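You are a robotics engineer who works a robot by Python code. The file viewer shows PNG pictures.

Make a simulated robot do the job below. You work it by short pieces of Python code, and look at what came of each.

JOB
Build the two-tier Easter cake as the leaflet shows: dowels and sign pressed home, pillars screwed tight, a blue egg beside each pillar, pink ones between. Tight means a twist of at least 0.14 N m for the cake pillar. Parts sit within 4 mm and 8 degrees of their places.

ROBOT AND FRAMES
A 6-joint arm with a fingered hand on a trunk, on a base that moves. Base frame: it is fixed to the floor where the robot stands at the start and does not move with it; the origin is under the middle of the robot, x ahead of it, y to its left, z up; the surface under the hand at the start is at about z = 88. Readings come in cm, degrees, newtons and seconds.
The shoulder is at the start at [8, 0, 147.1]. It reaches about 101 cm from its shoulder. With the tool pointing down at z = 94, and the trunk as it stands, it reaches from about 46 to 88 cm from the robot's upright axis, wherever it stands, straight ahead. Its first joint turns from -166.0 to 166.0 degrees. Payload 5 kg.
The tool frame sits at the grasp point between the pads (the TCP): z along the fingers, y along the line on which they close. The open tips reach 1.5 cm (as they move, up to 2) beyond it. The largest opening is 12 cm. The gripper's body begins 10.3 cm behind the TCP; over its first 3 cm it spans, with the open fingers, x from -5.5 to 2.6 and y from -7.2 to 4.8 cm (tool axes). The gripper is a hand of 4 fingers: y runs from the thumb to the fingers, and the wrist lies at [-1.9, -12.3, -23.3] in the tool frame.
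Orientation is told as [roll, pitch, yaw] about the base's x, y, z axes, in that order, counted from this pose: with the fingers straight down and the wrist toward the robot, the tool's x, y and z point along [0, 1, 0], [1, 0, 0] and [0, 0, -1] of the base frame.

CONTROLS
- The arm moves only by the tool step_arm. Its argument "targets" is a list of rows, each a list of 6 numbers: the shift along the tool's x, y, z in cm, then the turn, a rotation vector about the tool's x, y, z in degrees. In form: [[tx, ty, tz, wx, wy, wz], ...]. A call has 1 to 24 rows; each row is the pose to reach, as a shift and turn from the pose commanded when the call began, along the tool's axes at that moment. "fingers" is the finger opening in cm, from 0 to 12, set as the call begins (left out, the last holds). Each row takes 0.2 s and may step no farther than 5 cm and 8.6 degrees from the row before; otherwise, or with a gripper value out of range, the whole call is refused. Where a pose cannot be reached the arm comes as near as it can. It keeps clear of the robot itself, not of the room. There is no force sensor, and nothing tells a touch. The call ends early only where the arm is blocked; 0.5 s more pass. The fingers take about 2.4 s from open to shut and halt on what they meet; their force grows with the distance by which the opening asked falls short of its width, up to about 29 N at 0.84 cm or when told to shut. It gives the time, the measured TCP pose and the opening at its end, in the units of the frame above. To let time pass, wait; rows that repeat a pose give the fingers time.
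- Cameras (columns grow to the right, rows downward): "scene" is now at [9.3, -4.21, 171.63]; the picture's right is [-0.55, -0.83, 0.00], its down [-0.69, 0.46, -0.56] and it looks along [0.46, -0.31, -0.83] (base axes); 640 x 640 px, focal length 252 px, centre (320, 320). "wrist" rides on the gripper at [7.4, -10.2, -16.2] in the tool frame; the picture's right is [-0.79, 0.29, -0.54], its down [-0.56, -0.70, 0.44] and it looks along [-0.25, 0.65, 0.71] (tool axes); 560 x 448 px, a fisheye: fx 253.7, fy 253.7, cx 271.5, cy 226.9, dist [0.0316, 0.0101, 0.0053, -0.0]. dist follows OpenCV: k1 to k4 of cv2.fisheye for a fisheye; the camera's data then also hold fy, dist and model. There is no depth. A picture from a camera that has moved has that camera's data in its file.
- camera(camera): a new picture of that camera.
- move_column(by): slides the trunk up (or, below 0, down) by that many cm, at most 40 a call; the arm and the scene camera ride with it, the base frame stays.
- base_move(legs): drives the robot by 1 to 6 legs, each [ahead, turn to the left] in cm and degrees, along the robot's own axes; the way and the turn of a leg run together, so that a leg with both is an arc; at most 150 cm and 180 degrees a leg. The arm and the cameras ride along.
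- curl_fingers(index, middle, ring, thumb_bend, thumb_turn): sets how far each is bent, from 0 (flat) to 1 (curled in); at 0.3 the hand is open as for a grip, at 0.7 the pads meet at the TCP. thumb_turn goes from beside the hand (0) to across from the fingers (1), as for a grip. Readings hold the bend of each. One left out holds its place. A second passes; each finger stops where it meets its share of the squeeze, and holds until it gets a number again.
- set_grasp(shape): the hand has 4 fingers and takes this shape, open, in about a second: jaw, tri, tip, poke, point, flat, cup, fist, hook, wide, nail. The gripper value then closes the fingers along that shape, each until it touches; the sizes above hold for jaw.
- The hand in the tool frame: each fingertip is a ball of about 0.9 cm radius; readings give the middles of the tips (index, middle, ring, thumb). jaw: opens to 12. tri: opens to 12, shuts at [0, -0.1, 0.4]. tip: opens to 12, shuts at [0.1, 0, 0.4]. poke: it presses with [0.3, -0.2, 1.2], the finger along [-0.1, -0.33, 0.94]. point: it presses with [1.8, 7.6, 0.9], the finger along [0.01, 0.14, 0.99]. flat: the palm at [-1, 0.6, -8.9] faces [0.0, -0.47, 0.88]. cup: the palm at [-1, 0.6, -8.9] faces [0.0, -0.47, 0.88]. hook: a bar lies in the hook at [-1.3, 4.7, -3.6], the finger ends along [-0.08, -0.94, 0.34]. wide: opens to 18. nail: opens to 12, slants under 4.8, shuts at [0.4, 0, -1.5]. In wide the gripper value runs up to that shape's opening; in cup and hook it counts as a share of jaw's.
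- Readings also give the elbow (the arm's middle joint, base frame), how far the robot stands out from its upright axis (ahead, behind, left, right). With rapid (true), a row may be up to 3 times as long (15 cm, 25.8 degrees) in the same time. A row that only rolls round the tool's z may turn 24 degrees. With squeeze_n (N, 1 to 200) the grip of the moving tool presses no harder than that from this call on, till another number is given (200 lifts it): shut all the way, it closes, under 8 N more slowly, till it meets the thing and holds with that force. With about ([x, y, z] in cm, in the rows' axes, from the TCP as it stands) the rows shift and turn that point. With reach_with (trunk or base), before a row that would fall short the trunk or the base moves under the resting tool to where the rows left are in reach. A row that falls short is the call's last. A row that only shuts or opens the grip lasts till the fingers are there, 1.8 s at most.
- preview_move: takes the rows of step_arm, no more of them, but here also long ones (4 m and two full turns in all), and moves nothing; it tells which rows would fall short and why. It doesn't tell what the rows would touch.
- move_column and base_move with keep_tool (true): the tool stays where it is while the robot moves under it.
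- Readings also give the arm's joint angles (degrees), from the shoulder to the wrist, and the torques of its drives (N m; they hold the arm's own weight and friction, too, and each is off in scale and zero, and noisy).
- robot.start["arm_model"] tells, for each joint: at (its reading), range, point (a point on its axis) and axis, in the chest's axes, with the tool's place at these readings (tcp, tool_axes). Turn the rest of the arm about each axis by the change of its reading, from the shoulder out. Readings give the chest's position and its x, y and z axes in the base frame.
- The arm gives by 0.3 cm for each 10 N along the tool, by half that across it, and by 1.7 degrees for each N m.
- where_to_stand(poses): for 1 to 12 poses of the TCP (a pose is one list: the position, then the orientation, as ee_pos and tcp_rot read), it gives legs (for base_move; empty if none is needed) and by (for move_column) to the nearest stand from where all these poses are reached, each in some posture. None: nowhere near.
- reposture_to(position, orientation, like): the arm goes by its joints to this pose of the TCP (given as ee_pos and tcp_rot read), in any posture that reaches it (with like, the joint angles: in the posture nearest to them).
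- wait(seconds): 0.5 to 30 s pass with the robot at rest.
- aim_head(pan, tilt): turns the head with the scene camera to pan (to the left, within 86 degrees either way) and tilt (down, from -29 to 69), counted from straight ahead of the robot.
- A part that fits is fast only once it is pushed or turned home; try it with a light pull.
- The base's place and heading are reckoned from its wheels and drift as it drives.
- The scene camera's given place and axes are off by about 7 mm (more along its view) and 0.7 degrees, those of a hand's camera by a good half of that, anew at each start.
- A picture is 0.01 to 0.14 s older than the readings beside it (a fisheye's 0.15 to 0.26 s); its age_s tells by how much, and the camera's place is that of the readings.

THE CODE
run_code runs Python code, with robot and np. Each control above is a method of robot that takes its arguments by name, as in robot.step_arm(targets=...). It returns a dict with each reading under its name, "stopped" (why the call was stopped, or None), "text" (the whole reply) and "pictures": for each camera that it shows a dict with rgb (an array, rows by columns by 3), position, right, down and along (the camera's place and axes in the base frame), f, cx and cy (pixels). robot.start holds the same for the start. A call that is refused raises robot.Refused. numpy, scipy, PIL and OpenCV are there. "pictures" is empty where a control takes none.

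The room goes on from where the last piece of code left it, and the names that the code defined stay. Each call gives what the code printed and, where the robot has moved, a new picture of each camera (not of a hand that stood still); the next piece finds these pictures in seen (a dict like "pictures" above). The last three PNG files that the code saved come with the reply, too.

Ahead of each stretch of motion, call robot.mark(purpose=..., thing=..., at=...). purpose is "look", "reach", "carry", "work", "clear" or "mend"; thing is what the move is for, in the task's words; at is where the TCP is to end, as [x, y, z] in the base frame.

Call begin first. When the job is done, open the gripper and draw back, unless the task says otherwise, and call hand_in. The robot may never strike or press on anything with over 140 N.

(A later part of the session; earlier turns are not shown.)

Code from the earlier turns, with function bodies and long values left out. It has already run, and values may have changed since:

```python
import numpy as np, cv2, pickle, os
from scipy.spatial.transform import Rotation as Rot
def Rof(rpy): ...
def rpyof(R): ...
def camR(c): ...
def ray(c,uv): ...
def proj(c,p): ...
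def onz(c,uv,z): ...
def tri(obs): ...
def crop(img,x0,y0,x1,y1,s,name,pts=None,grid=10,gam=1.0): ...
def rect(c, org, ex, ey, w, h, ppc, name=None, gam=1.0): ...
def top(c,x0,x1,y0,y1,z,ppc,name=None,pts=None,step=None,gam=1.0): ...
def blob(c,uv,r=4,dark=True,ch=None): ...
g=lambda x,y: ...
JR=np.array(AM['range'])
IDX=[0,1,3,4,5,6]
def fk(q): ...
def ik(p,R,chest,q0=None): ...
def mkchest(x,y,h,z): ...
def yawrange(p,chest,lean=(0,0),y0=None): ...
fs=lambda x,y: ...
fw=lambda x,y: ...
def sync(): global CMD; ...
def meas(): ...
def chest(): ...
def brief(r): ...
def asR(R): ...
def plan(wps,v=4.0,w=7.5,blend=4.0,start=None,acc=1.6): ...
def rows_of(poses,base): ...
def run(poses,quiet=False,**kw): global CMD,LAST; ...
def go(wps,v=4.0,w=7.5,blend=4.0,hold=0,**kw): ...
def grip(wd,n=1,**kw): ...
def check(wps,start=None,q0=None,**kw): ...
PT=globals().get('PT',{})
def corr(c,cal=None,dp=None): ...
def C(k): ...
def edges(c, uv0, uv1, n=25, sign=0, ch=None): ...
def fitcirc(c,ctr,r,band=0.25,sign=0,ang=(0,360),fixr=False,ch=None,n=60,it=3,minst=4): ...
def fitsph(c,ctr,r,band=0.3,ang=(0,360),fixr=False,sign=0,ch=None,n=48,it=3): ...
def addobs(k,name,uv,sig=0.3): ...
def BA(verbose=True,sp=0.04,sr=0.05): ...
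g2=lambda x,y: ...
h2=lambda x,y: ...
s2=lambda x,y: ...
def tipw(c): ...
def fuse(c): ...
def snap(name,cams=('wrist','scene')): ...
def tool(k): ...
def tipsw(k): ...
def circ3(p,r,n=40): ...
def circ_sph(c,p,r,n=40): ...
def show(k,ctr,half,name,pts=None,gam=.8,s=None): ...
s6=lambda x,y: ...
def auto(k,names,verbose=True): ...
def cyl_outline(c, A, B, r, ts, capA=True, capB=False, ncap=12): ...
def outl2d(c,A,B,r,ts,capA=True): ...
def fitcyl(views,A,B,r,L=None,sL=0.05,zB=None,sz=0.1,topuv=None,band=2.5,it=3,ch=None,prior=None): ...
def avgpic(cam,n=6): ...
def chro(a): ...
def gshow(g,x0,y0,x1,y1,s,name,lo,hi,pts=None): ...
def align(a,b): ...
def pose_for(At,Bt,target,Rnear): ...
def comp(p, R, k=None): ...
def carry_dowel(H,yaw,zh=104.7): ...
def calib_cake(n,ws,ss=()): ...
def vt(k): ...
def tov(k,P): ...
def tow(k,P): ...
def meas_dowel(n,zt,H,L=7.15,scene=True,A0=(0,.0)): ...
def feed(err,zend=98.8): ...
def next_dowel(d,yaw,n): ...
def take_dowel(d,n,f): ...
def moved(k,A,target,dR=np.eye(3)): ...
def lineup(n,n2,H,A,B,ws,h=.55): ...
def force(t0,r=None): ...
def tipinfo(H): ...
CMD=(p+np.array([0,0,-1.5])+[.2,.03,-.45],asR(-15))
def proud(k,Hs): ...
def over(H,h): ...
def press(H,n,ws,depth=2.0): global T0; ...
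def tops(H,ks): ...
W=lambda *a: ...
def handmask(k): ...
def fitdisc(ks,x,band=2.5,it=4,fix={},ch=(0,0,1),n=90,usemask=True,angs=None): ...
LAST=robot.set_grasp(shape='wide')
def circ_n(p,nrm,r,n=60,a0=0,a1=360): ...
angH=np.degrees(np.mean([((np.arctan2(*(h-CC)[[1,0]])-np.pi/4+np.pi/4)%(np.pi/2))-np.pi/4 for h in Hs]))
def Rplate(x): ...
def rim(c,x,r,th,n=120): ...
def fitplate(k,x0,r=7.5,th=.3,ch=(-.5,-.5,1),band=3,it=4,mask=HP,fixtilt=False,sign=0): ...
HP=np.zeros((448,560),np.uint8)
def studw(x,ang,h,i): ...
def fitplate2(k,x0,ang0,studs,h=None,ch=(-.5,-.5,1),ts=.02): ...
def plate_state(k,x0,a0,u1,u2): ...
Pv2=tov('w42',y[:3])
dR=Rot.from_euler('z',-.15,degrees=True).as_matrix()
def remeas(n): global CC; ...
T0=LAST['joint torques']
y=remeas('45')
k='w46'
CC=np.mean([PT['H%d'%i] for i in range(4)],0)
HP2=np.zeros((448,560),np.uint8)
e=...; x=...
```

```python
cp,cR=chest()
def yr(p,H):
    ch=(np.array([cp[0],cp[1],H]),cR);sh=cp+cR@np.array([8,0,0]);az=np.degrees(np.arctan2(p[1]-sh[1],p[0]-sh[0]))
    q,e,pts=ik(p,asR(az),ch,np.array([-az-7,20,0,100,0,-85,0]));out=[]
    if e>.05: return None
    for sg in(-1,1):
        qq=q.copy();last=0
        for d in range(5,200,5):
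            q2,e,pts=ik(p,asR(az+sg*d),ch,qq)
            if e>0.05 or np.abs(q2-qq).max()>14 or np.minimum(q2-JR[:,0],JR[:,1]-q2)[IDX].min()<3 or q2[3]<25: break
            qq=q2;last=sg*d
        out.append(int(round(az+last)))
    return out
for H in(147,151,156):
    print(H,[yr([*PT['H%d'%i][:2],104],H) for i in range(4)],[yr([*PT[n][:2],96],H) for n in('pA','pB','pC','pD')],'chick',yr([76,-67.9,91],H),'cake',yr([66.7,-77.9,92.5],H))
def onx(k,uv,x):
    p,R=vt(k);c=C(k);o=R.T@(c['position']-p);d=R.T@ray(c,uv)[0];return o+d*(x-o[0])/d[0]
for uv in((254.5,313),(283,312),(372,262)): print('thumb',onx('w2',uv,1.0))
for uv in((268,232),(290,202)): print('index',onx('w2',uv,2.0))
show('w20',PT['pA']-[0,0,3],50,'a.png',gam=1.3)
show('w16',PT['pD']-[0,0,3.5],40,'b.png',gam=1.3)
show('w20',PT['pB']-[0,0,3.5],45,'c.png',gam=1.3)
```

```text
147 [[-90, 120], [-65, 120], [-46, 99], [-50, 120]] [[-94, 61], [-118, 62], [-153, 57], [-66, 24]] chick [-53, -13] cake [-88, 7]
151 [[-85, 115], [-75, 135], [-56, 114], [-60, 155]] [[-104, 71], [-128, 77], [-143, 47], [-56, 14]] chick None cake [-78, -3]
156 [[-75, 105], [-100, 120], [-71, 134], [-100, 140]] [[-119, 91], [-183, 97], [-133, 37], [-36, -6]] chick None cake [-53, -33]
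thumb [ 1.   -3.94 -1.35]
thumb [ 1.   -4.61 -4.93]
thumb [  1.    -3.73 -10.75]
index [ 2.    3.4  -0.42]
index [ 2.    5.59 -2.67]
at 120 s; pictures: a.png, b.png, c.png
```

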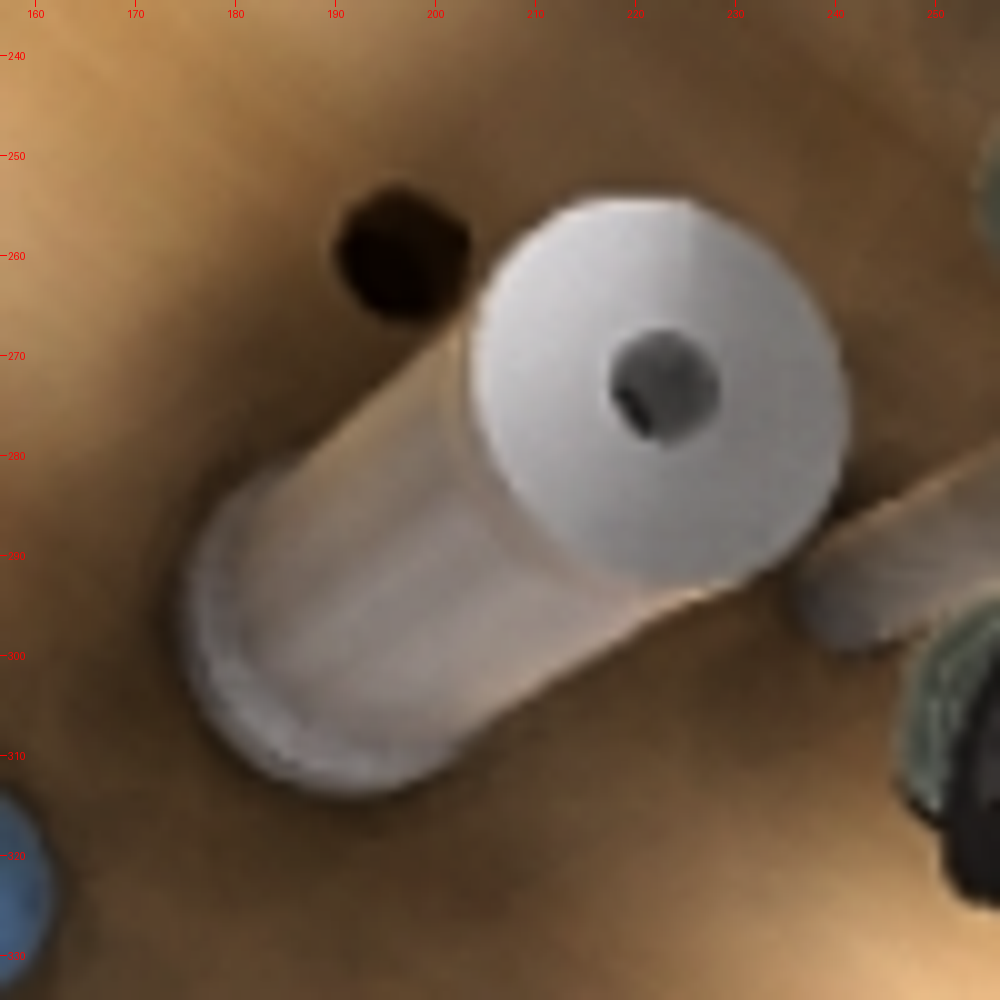

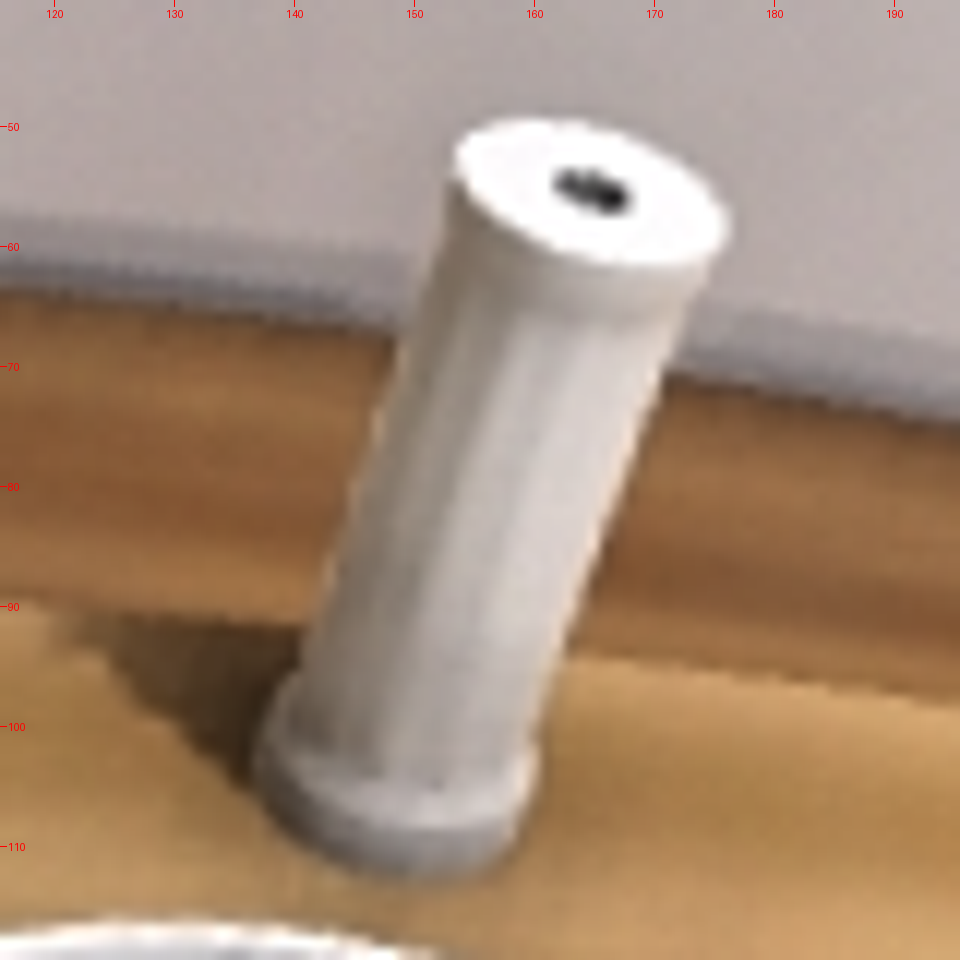

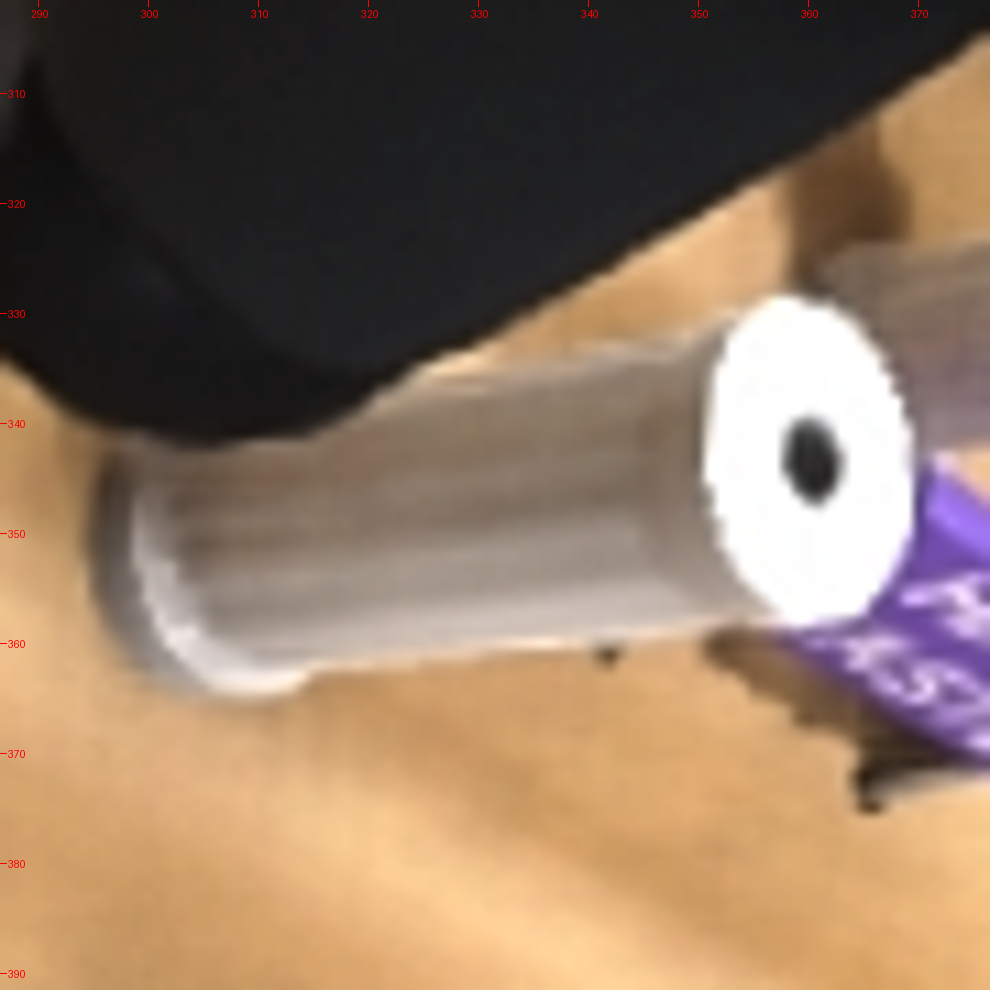

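```python
def reach_pillar(nm,yaw,n,via=None,zs=107):
    tgt=PT[nm]-asR(yaw)@np.array([0,.2,0]);tgt[2]=PT[nm][2]-.7
    robot.mark(purpose="reach",thing="pillar",at=list(tgt))
    wp=(via or [])+[([tgt[0],tgt[1],zs-3],yaw),(tgt,yaw,2.2)]
    check(wp);go(wp,hold=1,fingers=4.6)
    snap(n);k='w'+n
    f=fitcirc(C(k),PT[nm],.37,band=.2,sign=1,it=4);print(f['r'],f['mad'],'vt',tov(k,f['c']),'pred',tov(k,PT[nm]))
    show(k,(270,290),65,'a.png',pts=[circ3(PT[nm],1.32),f['e']],gam=.9)
    return f
robot.mark(purpose="reach",thing="first pillar",at=[49.7,-52.8,96.5])
LAST=robot.set_grasp(shape='tri')
f=reach_pillar('pA',25,'47',via=[([56,-28,106],15)])
```

```text
rows 16 ik err 0.00 max joint step 6 margin 11 q [ 26.   9.   0. 108.  31. -95. -49.]
t 125.0 pos [49.61, -52.95, 96.22] rot [0.1, 0.2, 25.0] w 4.61 q [26.0, 8.9, 0.0, 108.4, 30.7, -94.9, -49.2] stop None
0.2887028034528668 0.025031801151355143 vt [-0.    0.02 -0.88] pred [-0.01  0.05 -0.88]
at 125 s; pictures: scene, wrist, a.png
```

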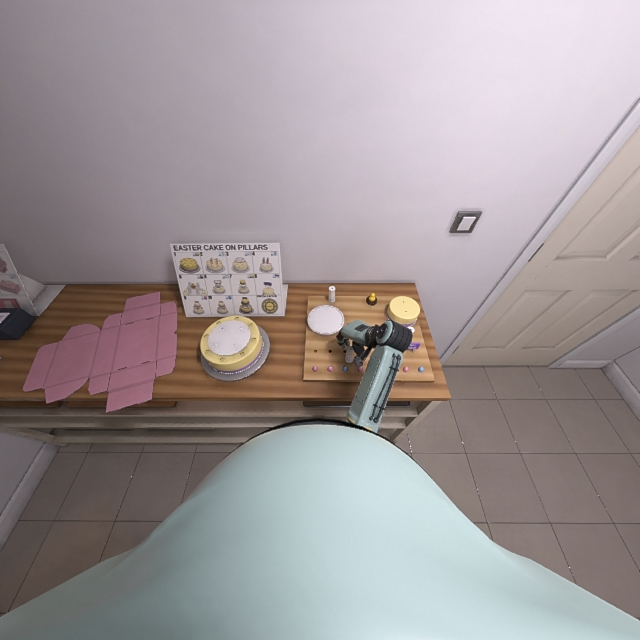

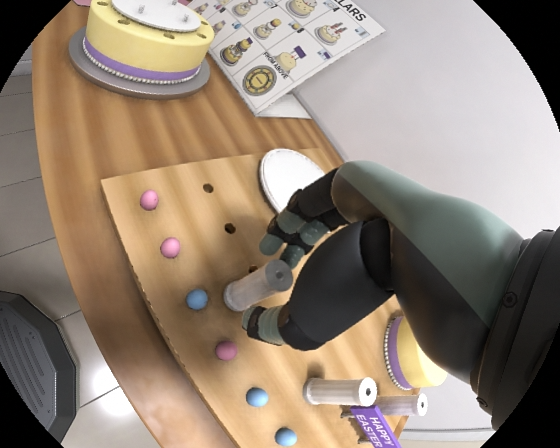

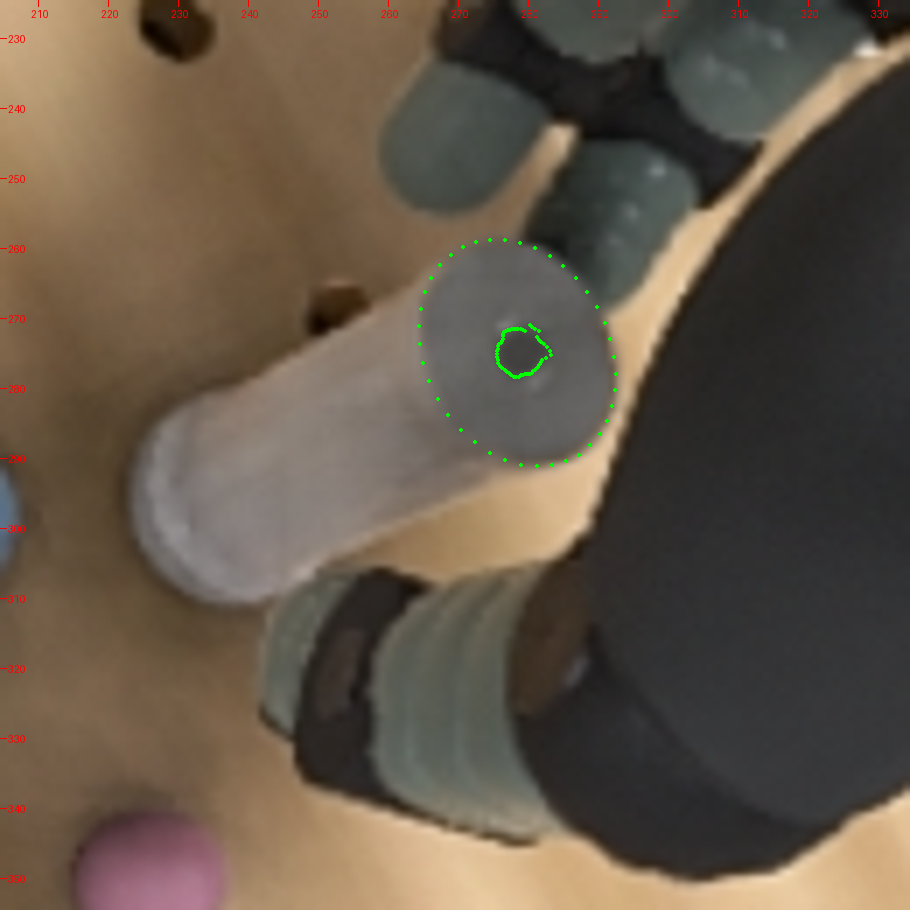

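```python
auto('w47',['pB','pC','e0','e1','e2','e3','e4','e5'],verbose=False);addobs('w47','pA',f['uv'],.4);BA(False)
k='w47';ZT=PT['tc'][2]
fb=fitcirc(C(k),[*PT['pA'][:2],ZT],1.42,band=.3,ang=(100,230),sign=0);print(fb['c']-PT['pA'],fb['r'],fb['mad'])
grip(0,squeeze_n=10);print(LAST['fingertips'])
snap('48',('wrist',))
show('w48',(262,288),50,'a.png',pts=[circ3(PT['pA'],1.32),circ3([*PT['pA'][:2],ZT],1.42)],gam=.9)
show('w47',CC+[0,0,.5],70,'b.png',gam=1)
```

```text
chi2 305.5 dof 541
wrist [ 0.08 -0.02  0.12  0.11  0.03 -0.35] +- [0.04 0.05 0.05 0.06 0.05 0.04]
scene [ 0.19 -0.18 -0.64 -0.98 -0.18  0.34] +- [0.24 0.24 0.1  0.14 0.14 0.06]
[-0.08 -0.02 -7.61] 1.364490228450638 0.012729181964738157
t 126.7 pos [49.6, -52.94, 96.24] rot [0.1, 0.2, 25.0] w 1.75 q [26.0, 8.9, 0.0, 108.5, 30.7, -94.9, -49.2] stop None
[[1.12, 1.49, 0.57], [-1.15, 1.58, 0.52], [-3.36, -0.77, -6.72], [0.11, -2.05, 0.37]]
at 127 s; pictures: scene, wrist, a.png, b.png
```

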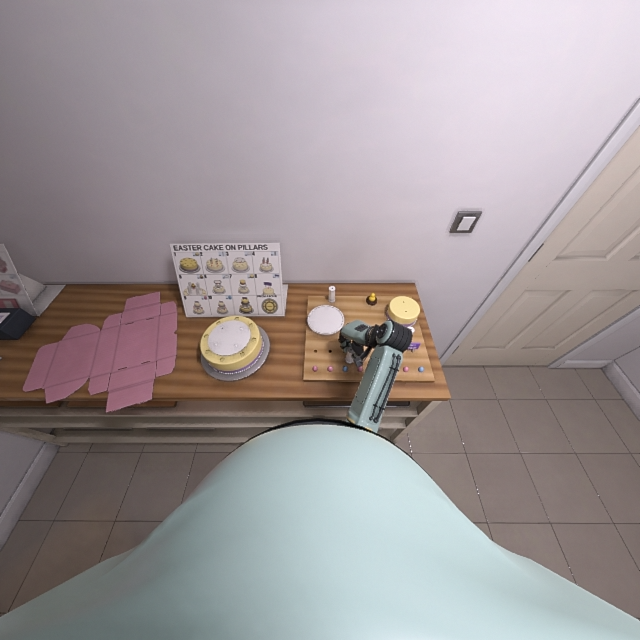

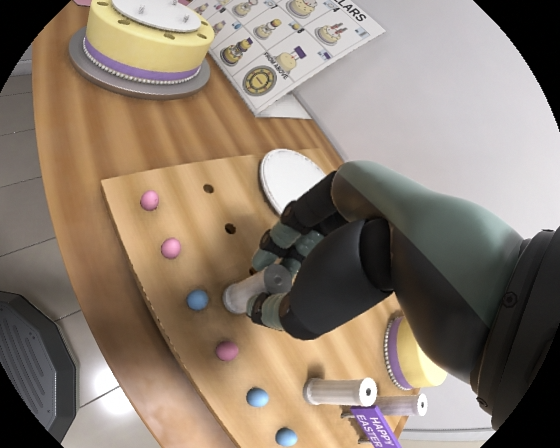

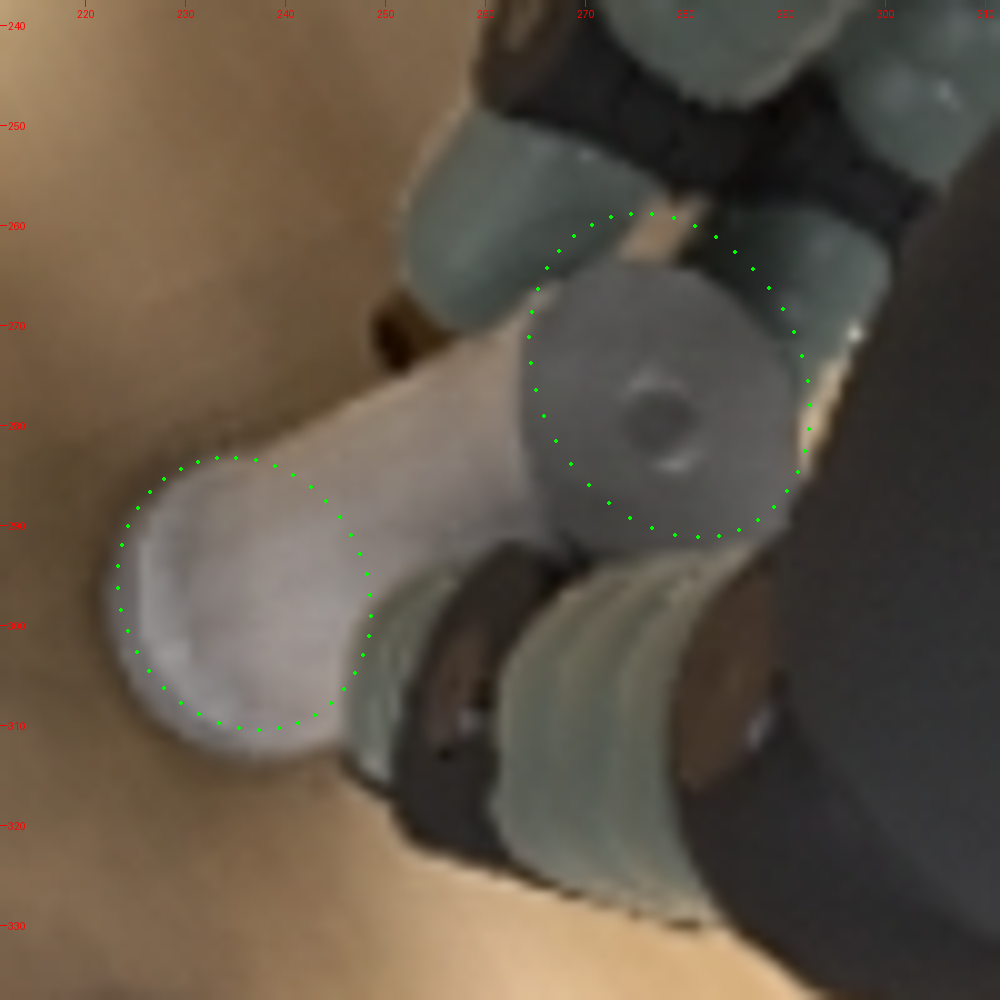

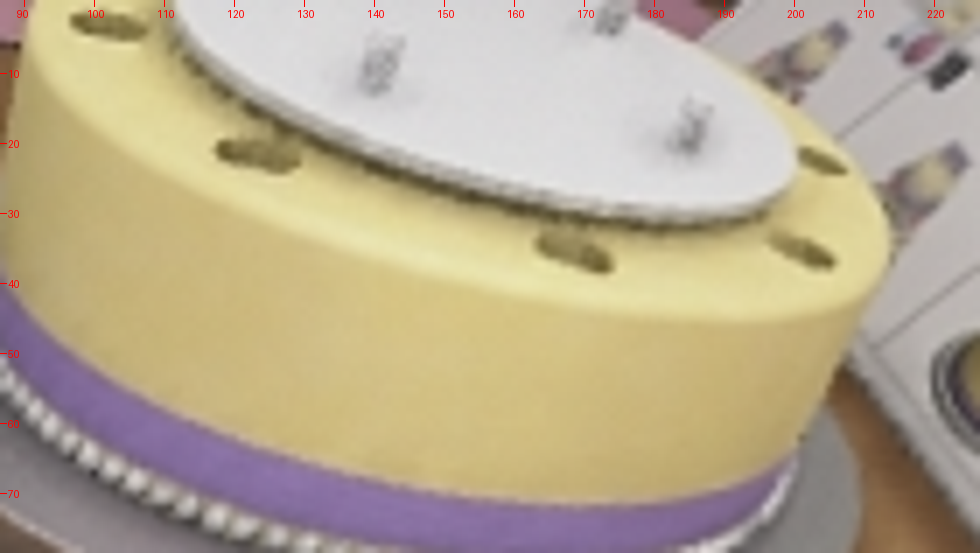

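```python
zt=tov('w47',PT['pA'])[2];LP=PT['pA'][2]-ZT;print(zt,LP)
def carry_pillar(H,yaw,zh=106.7,zc=108):
    p=PT[H]-asR(yaw)@np.array([0,-.2,0]);p[2]=zh
    robot.mark(purpose="carry",thing="pillar",at=[float(p[0]),float(p[1]),104.3])
    s=CMD[0];y0=rpyof(CMD[1])[2]
    d=p-s;d[2]=0;d/=np.linalg.norm(d)
    wp=[([s[0],s[1],zc-3],CMD[1],3),([s[0]+8*d[0],s[1]+8*d[1],zc],y0+(yaw-y0)*.08),([p[0]-3*d[0],p[1]-3*d[1],zc],yaw-(yaw-y0)*.03),(p,yaw,2)]
    return wp
wp=carry_pillar('H0',105);check(wp,blend=3)
```

```text
-0.8652508804674979 7.611010525602083
rows 18 ik err 0.00 max joint step 9 margin 4 q [ -22.   51.    0.   55.   38. -102.  -80.]
at 127 s; pictures: none, as the robot has not moved
```

```python
go(wp,blend=3,hold=1);print(LAST['fingertips'])
snap('49');k='w49'
show(k,(240,300),110,'a.png',gam=1.1,pts=[circ3(PT['E%d'%i],.86,12) for i in range(8)]+[circ3([*PT['H%d'%i][:2],98.65],.3,8) for i in range(4)])
show('s49',PT['H0']+[0,0,4],30,'b.png')
```

```text
t 131.0 pos [64.52, -7.49, 106.56] rot [0.1, 0.0, 104.8] w 1.74 q [-22.3, 51.0, 0.0, 54.7, 38.0, -102.3, -80.0] stop None
[[1.15, 1.47, 0.4], [-1.15, 1.58, 0.52], [-3.27, -0.47, -7.81], [0.02, -1.97, 0.36]]
at 131 s; pictures: scene, wrist, a.png, b.png
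```

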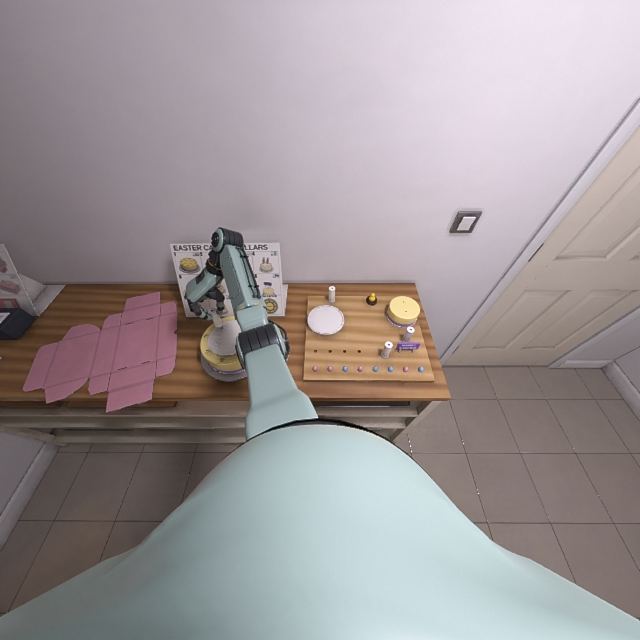

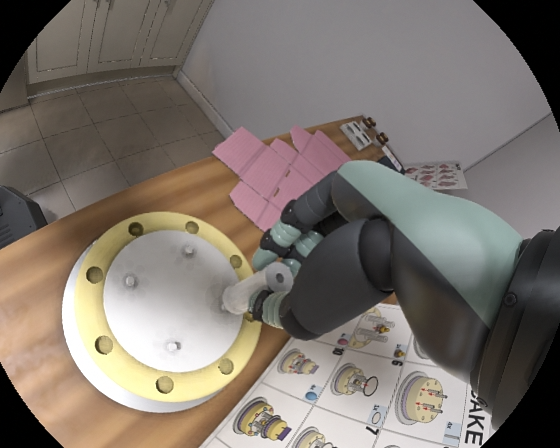

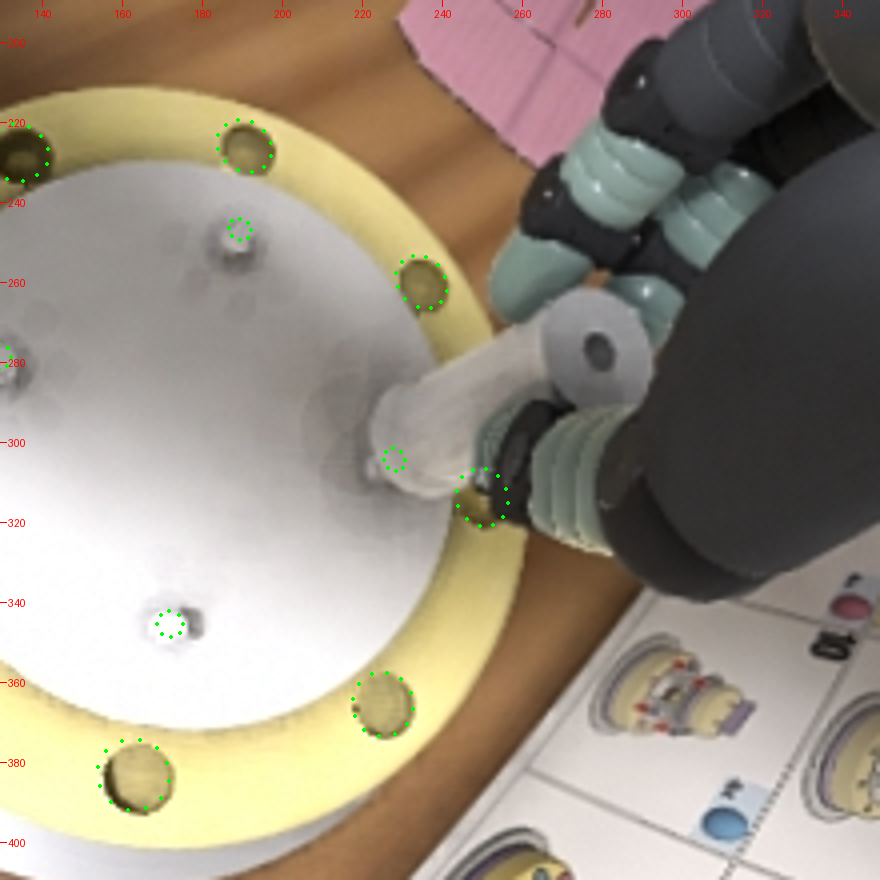

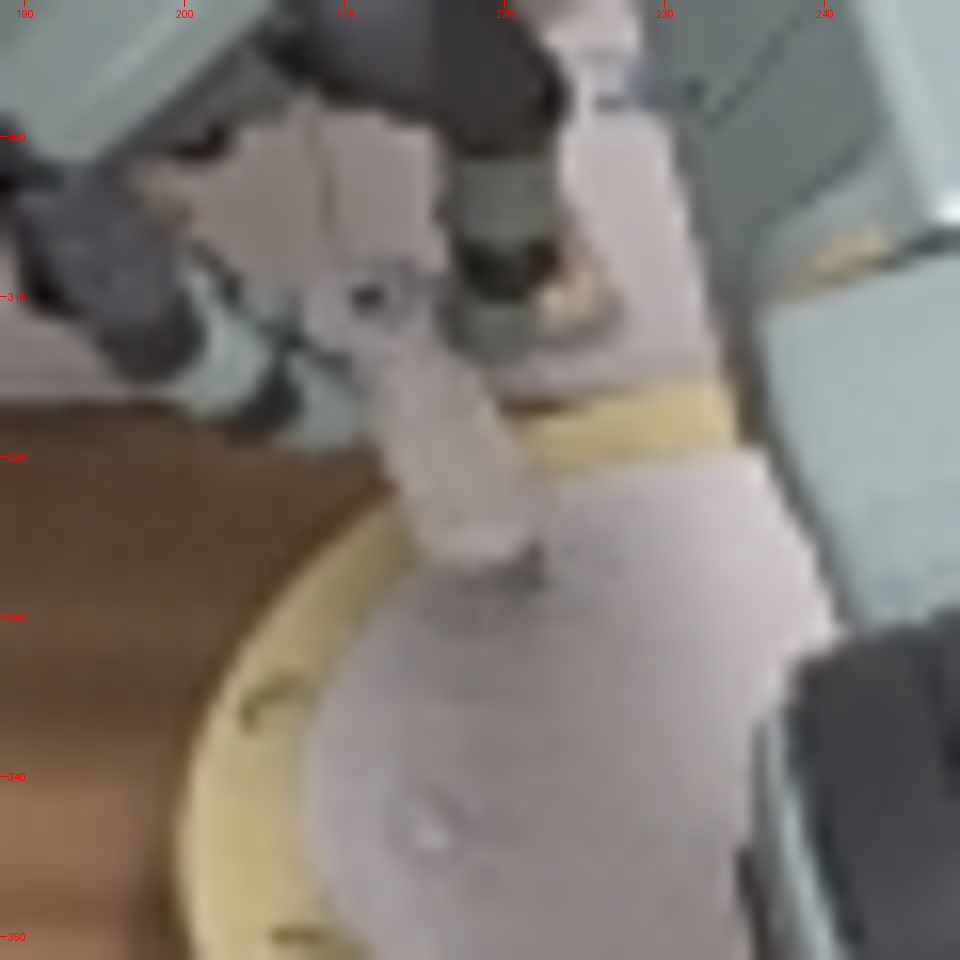

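```python
auto('w49',['E0','E1','E2','E3','E4','E5','E6'],verbose=False);BA(False)
def updCC():
    global CC,angH
    Hs=np.array([PT['H%d'%i] for i in range(4)]);CC=Hs.mean(0);return CC
updCC()
for ch in((-.5,-.5,1),(0,0,1)):
    x,sd,e,mad=fitplate('w49',[*CC[:2],97.3,0,0],ch=ch,mask=HP*0+(np.mgrid[:448,:560][1]>232).astype(np.uint8));print(x[:3]-CC,x[3:],mad,len(e))
def arc_ang(k,span=75):
    c=C(k);p=vt(k)[0];a=np.degrees(np.arctan2(*(c['position']-p)[[1,0]]));return (a-span,a+span-15)
fb=fitcirc(C('w47'),[*PT['pA'][:2],ZT],1.43,band=.2,ang=arc_ang('w47'),fixr=True);print('ref',fb['c']-PT['pA'],fb['mad'])
def meas_pillar(k,zt,b0=(0,-.25),t0=(0,-.3),sc=None,band=.25,sign=0):
    c=C(k);ft=fitcirc(c,tow(k,[*t0,zt]),.36,band=.22,sign=1,it=5,minst=1.5)
    ft2=fitcirc(c,ft['c'],1.32,band=.15,it=3,fixr=True,minst=2)
    fb=fitcirc(c,tow(k,[*b0,zt+LP]),1.43,band=band,ang=arc_ang(k),fixr=True,minst=2,it=5,sign=sign)
    print('top',tov(k,ft['c']),'%.2f %.3f'%(ft['r'],ft['mad']),tov(k,ft2['c']),'%.3f'%ft2['mad'],'foot',tov(k,fb['c']),'%.3f'%fb['mad'],fb['n'])
    B=.5*(ft['c']+ft2['c']);A=fb['c']
    show(k,(258,288),45,'a.png',pts=[fb['e'],circ3(B,1.32),circ3(B,.36,10)],gam=1.2)
    if sc: show(sc,(A+B)/2,16,'b.png',pts=[circ3(A,1.43,16),circ3(B,1.32,16)])
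    return A,B
A,B=meas_pillar('w48',zt);print(B-A)
A,B=meas_pillar('w49',zt,sc='s49');print(A-PT['H0'],B-A)
```

```text
chi2 321.6 dof 555
wrist [ 0.05 -0.08  0.13  0.08  0.03 -0.33] +- [0.04 0.04 0.04 0.05 0.05 0.04]
scene [ 0.12 -0.24 -0.62 -1.   -0.17  0.36] +- [0.24 0.24 0.1  0.14 0.14 0.06]
[-0.09  0.02  0.71] [-0.13 -0.21] 0.10139791678425919 97
[-0.07  0.01  0.62] [0.36 0.63] 0.08491493475524699 97
ref [-0.01 -0.02 -7.62] 0.009826215958301798
top [-0.04 -0.42 -0.86] 0.29 0.016 [-0.06 -0.34 -0.86] 0.029 foot [-0.07 -0.2   6.75] 0.018 47
[-0.16 -0.03  7.61]
top [-0.15 -0.14 -0.86] 0.38 0.011 [-0.12 -0.12 -0.86] 0.017 foot [ 0.   -0.23  6.75] 0.017 58
[-0.2   0.37  3.28] [0.1  0.13 7.61]
at 131 s; pictures: a.png, b.png
```

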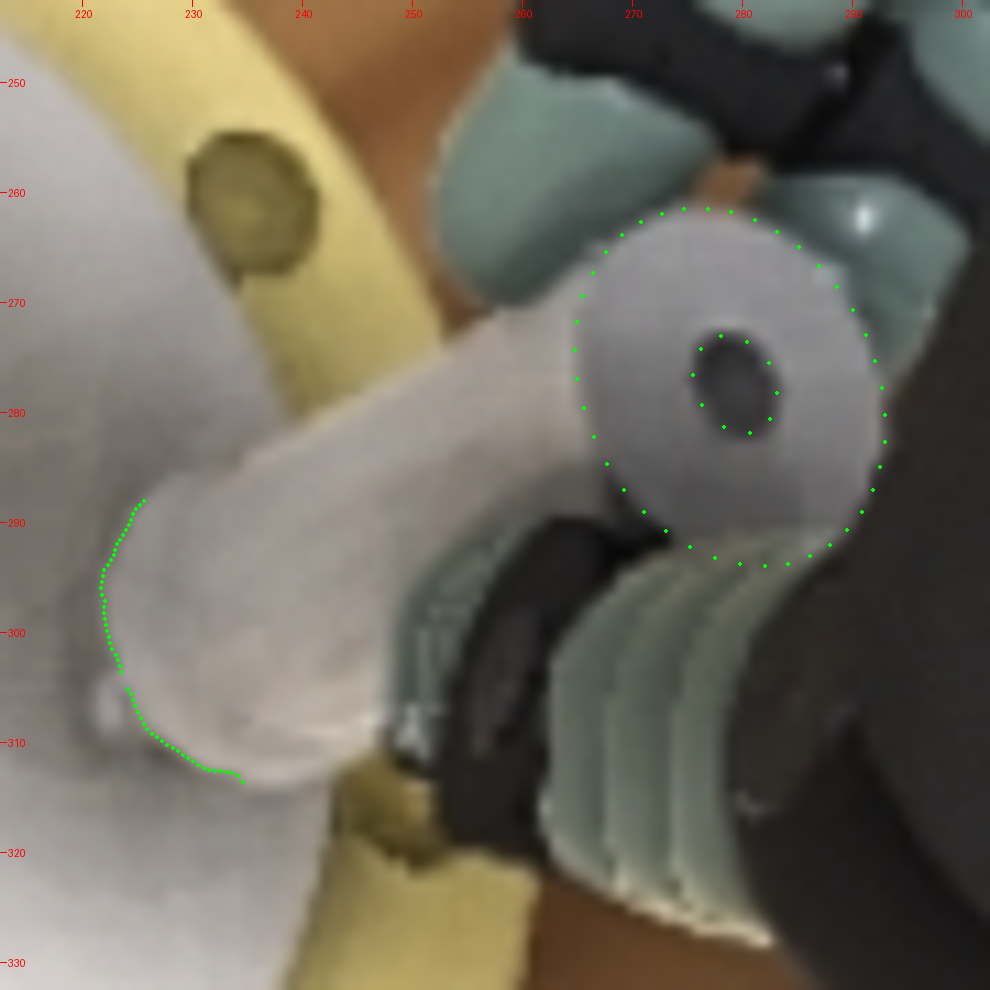

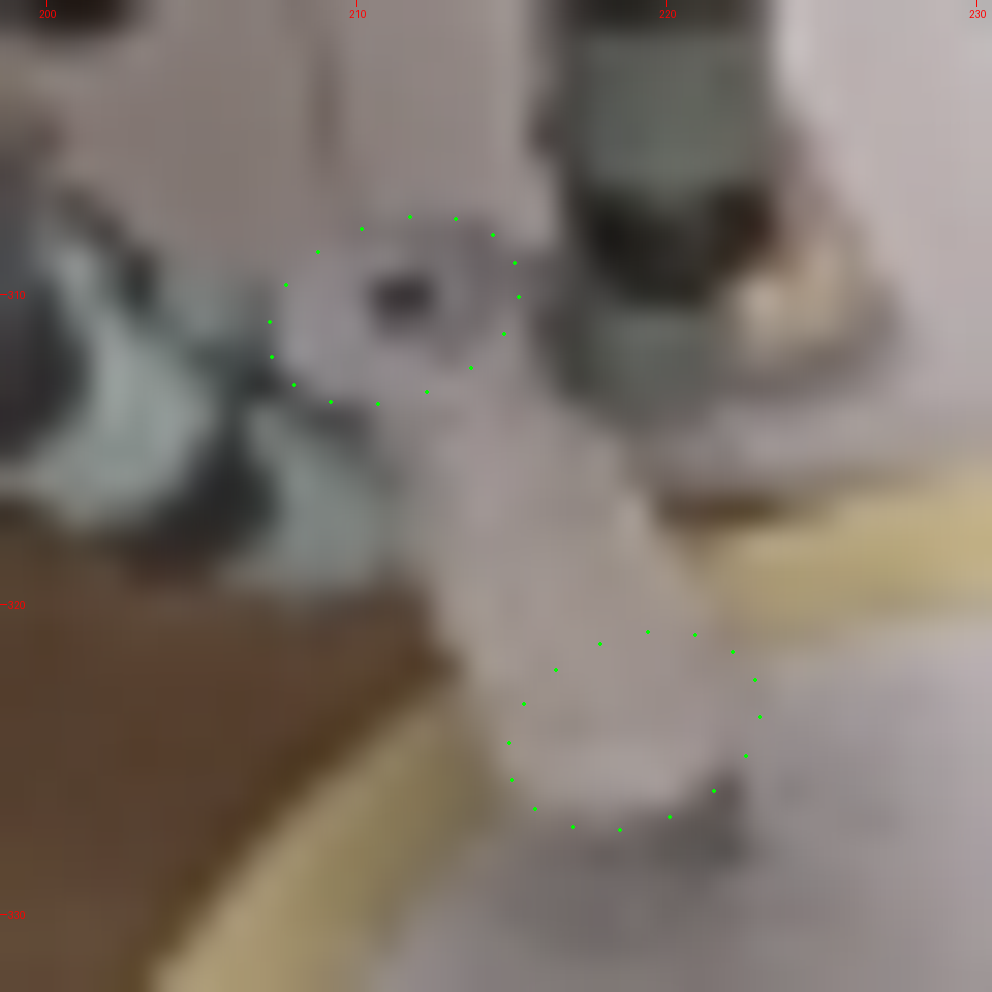

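```python
OFF=np.array([-.04,.01,0]);ZP=.62
def stud(H): return PT[H]+OFF+[0,0,ZP]
def lineup_p(n,n2,H,A,B,ws,h=1.75):
    k='w'+n;At,Bt=tov(k,A),tov(k,B)
    go([moved(k,A,stud(H)+[0,0,h],align(B-A,np.array([0,0,1.])))],v=1,w=3,hold=1)
    snap(n2,('wrist',));k='w'+n2;auto(k,ws,verbose=False);BA(False)
    A,B=tow(k,At),tow(k,Bt);print('carried: A-stud',A-stud(H),'B-A',B-A)
    A2,B2=meas_pillar(k,Bt[2],At[:2],Bt[:2],band=.15);print('seen: A-stud',A2-stud(H),'B-A',B2-A2)
    return A,B
EW=['E0','E1','E2','E3','E4','E5']
A,B=lineup_p('49','50','H0',A,B,EW)
```

```text
t 131.9 pos [64.4, -8.02, 105.73] rot [-1.0, -0.5, 104.7] w 1.56 q [-21.8, 49.3, 0.0, 56.3, 38.4, -101.6, -81.0] stop None
chi2 326.0 dof 567
wrist [ 0.04 -0.09  0.13  0.07  0.04 -0.33] +- [0.04 0.04 0.04 0.05 0.05 0.04]
scene [ 0.09 -0.26 -0.62 -1.   -0.16  0.36] +- [0.24 0.24 0.1  0.14 0.14 0.06]
carried: A-stud [-0.14 -0.05  1.79] B-A [-0.03  0.03  7.61]
top [-0.12 -0.26 -0.87] 0.39 0.010 [-0.08 -0.21 -0.87] 0.045 foot [ 0.03 -0.1   6.75] 0.017 60
seen: A-stud [-0.2   0.07  1.79] B-A [ 0.03 -0.2   7.61]
at 132 s; pictures: scene, wrist, a.png
```

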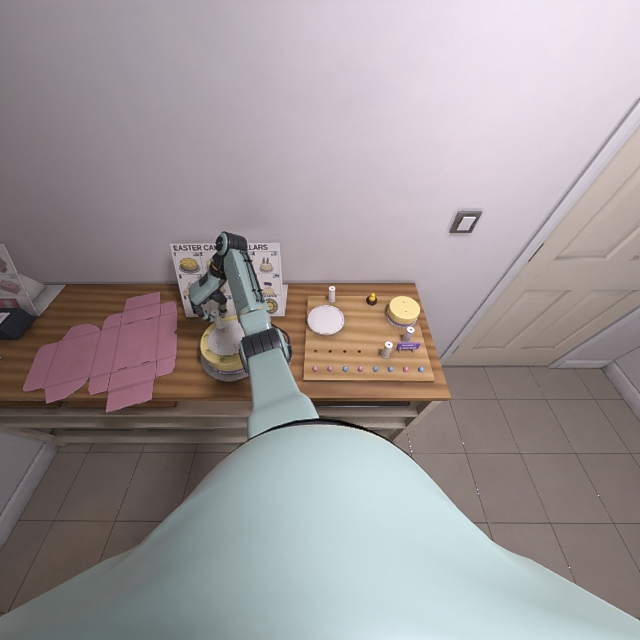

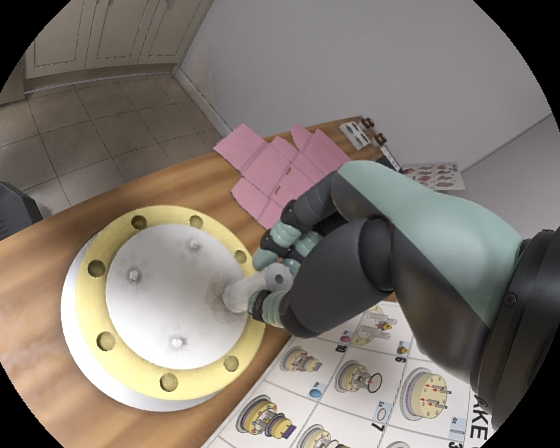

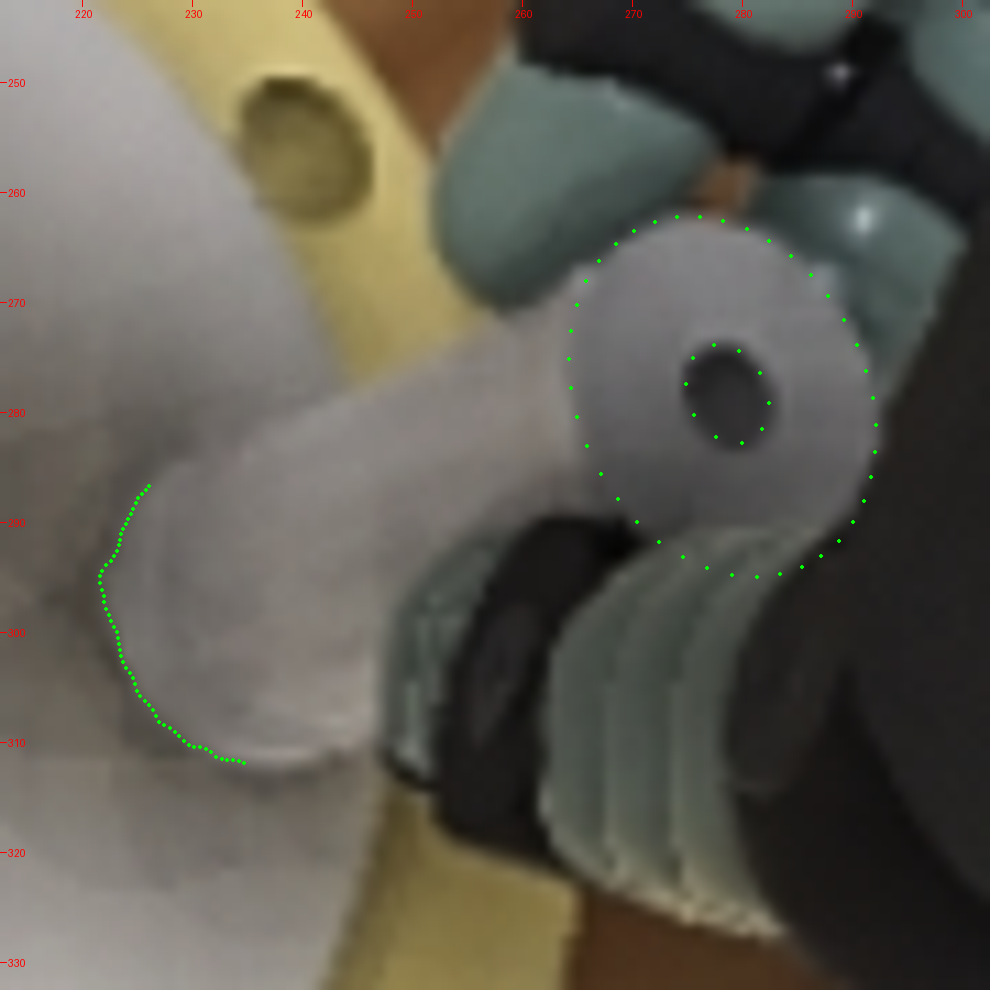

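```python
def state_p(n,H,ws=None,pic=True):
    snap(n,('wrist',));k='w'+n;auto(k,ws or EW,verbose=False);BA(False)
    A2,B2=meas_pillar(k,zt,(0,-.15),(-.1,-.25),band=.2);print('A-stud',A2-stud(H),'B-stud',B2-stud(H),'tips',LAST['fingertips'],'F',force(T0));return A2,B2
T0=LAST['joint torques']
robot.mark(purpose="work",thing="pillar (set on its stud)",at=list(CMD[0]+[.19,-.05,-1.7]))
p0=CMD[0]+[.19,-.05,0]
go([(p0+[0,0,-.15],CMD[1],.4),(p0+[0,0,-.95],CMD[1],.25)],blend=.05,hold=1)
A,B=state_p('51','H0')
```

```text
t 133.0 pos [64.78, -8.07, 104.68] rot [-1.0, -0.5, 104.7] w 1.56 q [-21.6, 49.6, 0.0, 54.1, 38.2, -100.2, -82.4] stop None
chi2 339.6 dof 579
wrist [ 0.04 -0.09  0.12  0.08  0.03 -0.33] +- [0.04 0.04 0.04 0.05 0.05 0.04]
scene [ 0.1  -0.26 -0.63 -1.   -0.17  0.36] +- [0.23 0.23 0.1  0.14 0.14 0.06]
top [-0.14 -0.27 -0.86] 0.39 0.014 [-0.1  -0.21 -0.86] 0.041 foot [ 0.1  -0.05  6.74] 0.014 60
A-stud [-0.   -0.06  0.8 ] B-stud [ 0.13 -0.29  8.41] tips [[1.07, 1.35, 0.41], [-1.23, 1.58, 0.53], [-3.27, -0.47, -7.81], [-0.07, -1.98, 0.46]] F [-0.1   0.84 -0.97]
at 133 s; pictures: scene, wrist, a.png
```

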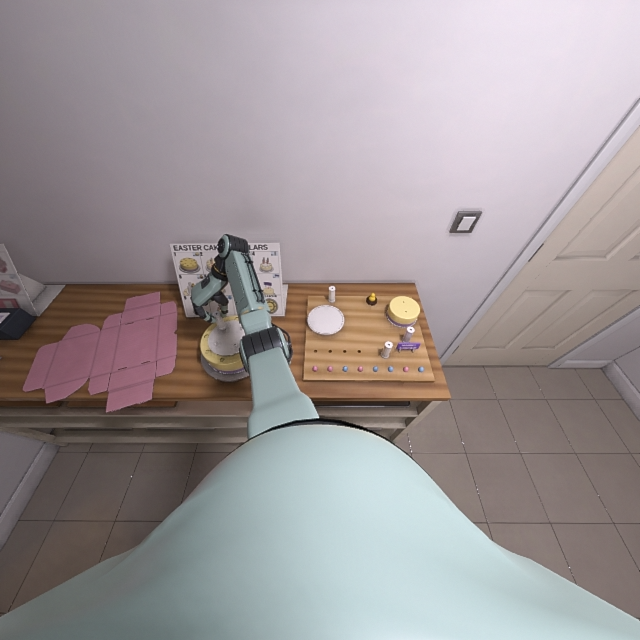

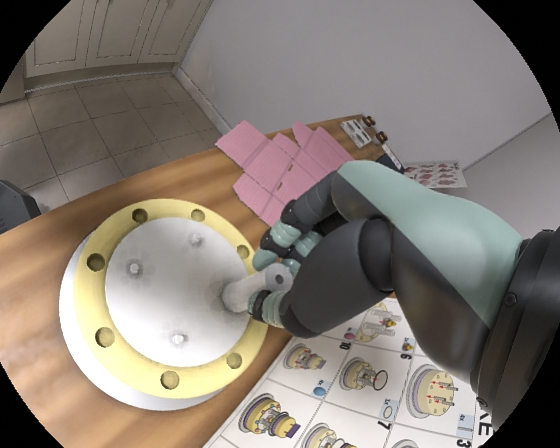

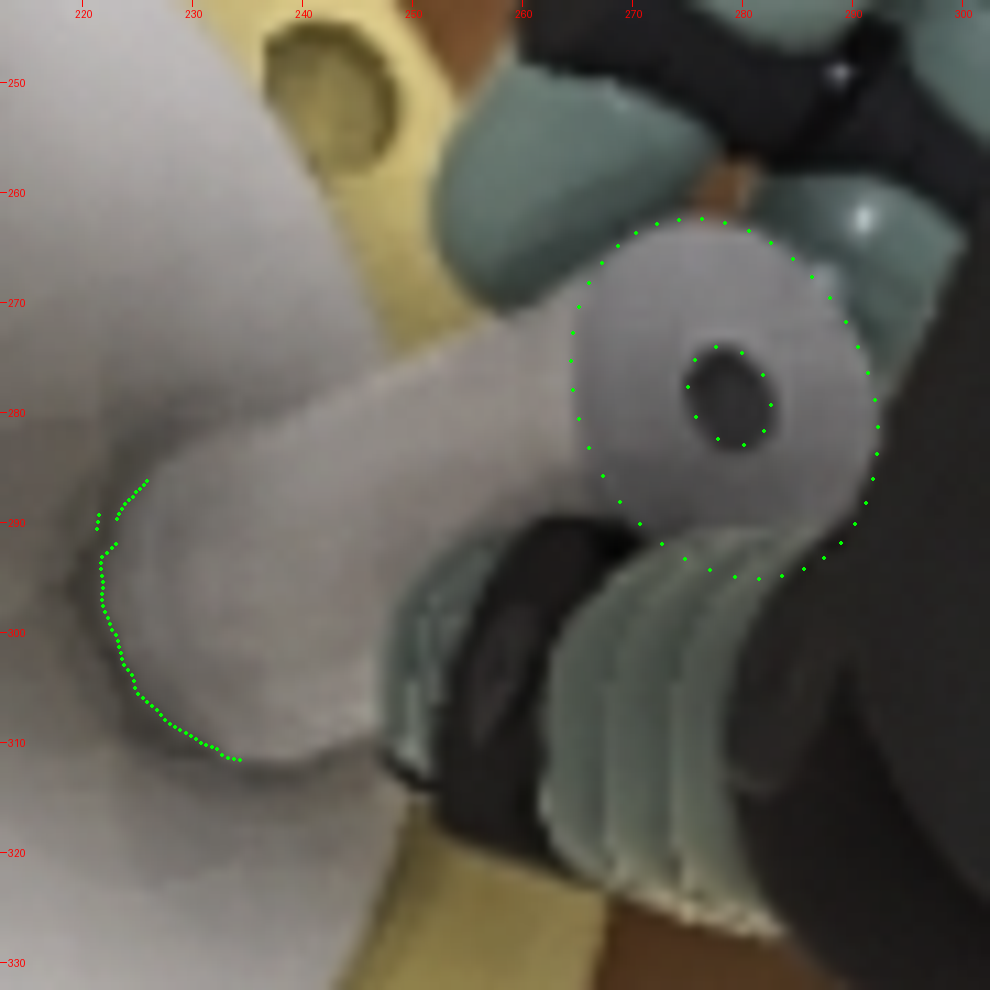

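```python
pp,RR=moved('w51',A,stud('H0')+[0,0,.7],align(B-A,np.array([0,0,1.])))
go([(pp,RR,.4),(pp+[0,0,-.65],RR,.25)],blend=.05,w=2,hold=1)
A,B=state_p('52','H0');print(CMD[0]-meas()[0])
```

```text
t 135.9 pos [64.57, -7.8, 104.34] rot [-1.5, 1.2, 104.9] w 1.55 q [-22.5, 49.4, 0.0, 54.4, 36.3, -99.7, -82.3] stop None
chi2 344.2 dof 591
wrist [ 0.04 -0.09  0.12  0.07  0.03 -0.33] +- [0.04 0.04 0.04 0.05 0.05 0.04]
scene [ 0.09 -0.26 -0.63 -1.01 -0.16  0.36] +- [0.23 0.23 0.1  0.14 0.14 0.06]
top [-0.17 -0.21 -0.86] 0.38 0.009 [-0.12 -0.17 -0.87] 0.033 foot [ 0.14 -0.01  6.74] 0.016 51
A-stud [0.02 0.05 0.35] B-stud [0.08 0.06 7.96] tips [[1.07, 1.35, 0.41], [-1.23, 1.58, 0.53], [-3.27, -0.47, -7.81], [-0.07, -1.98, 0.46]] F [1.01 1.38 4.32]
[ 0.16 -0.15 -0.25]
at 136 s; pictures: scene, wrist, a.png
```

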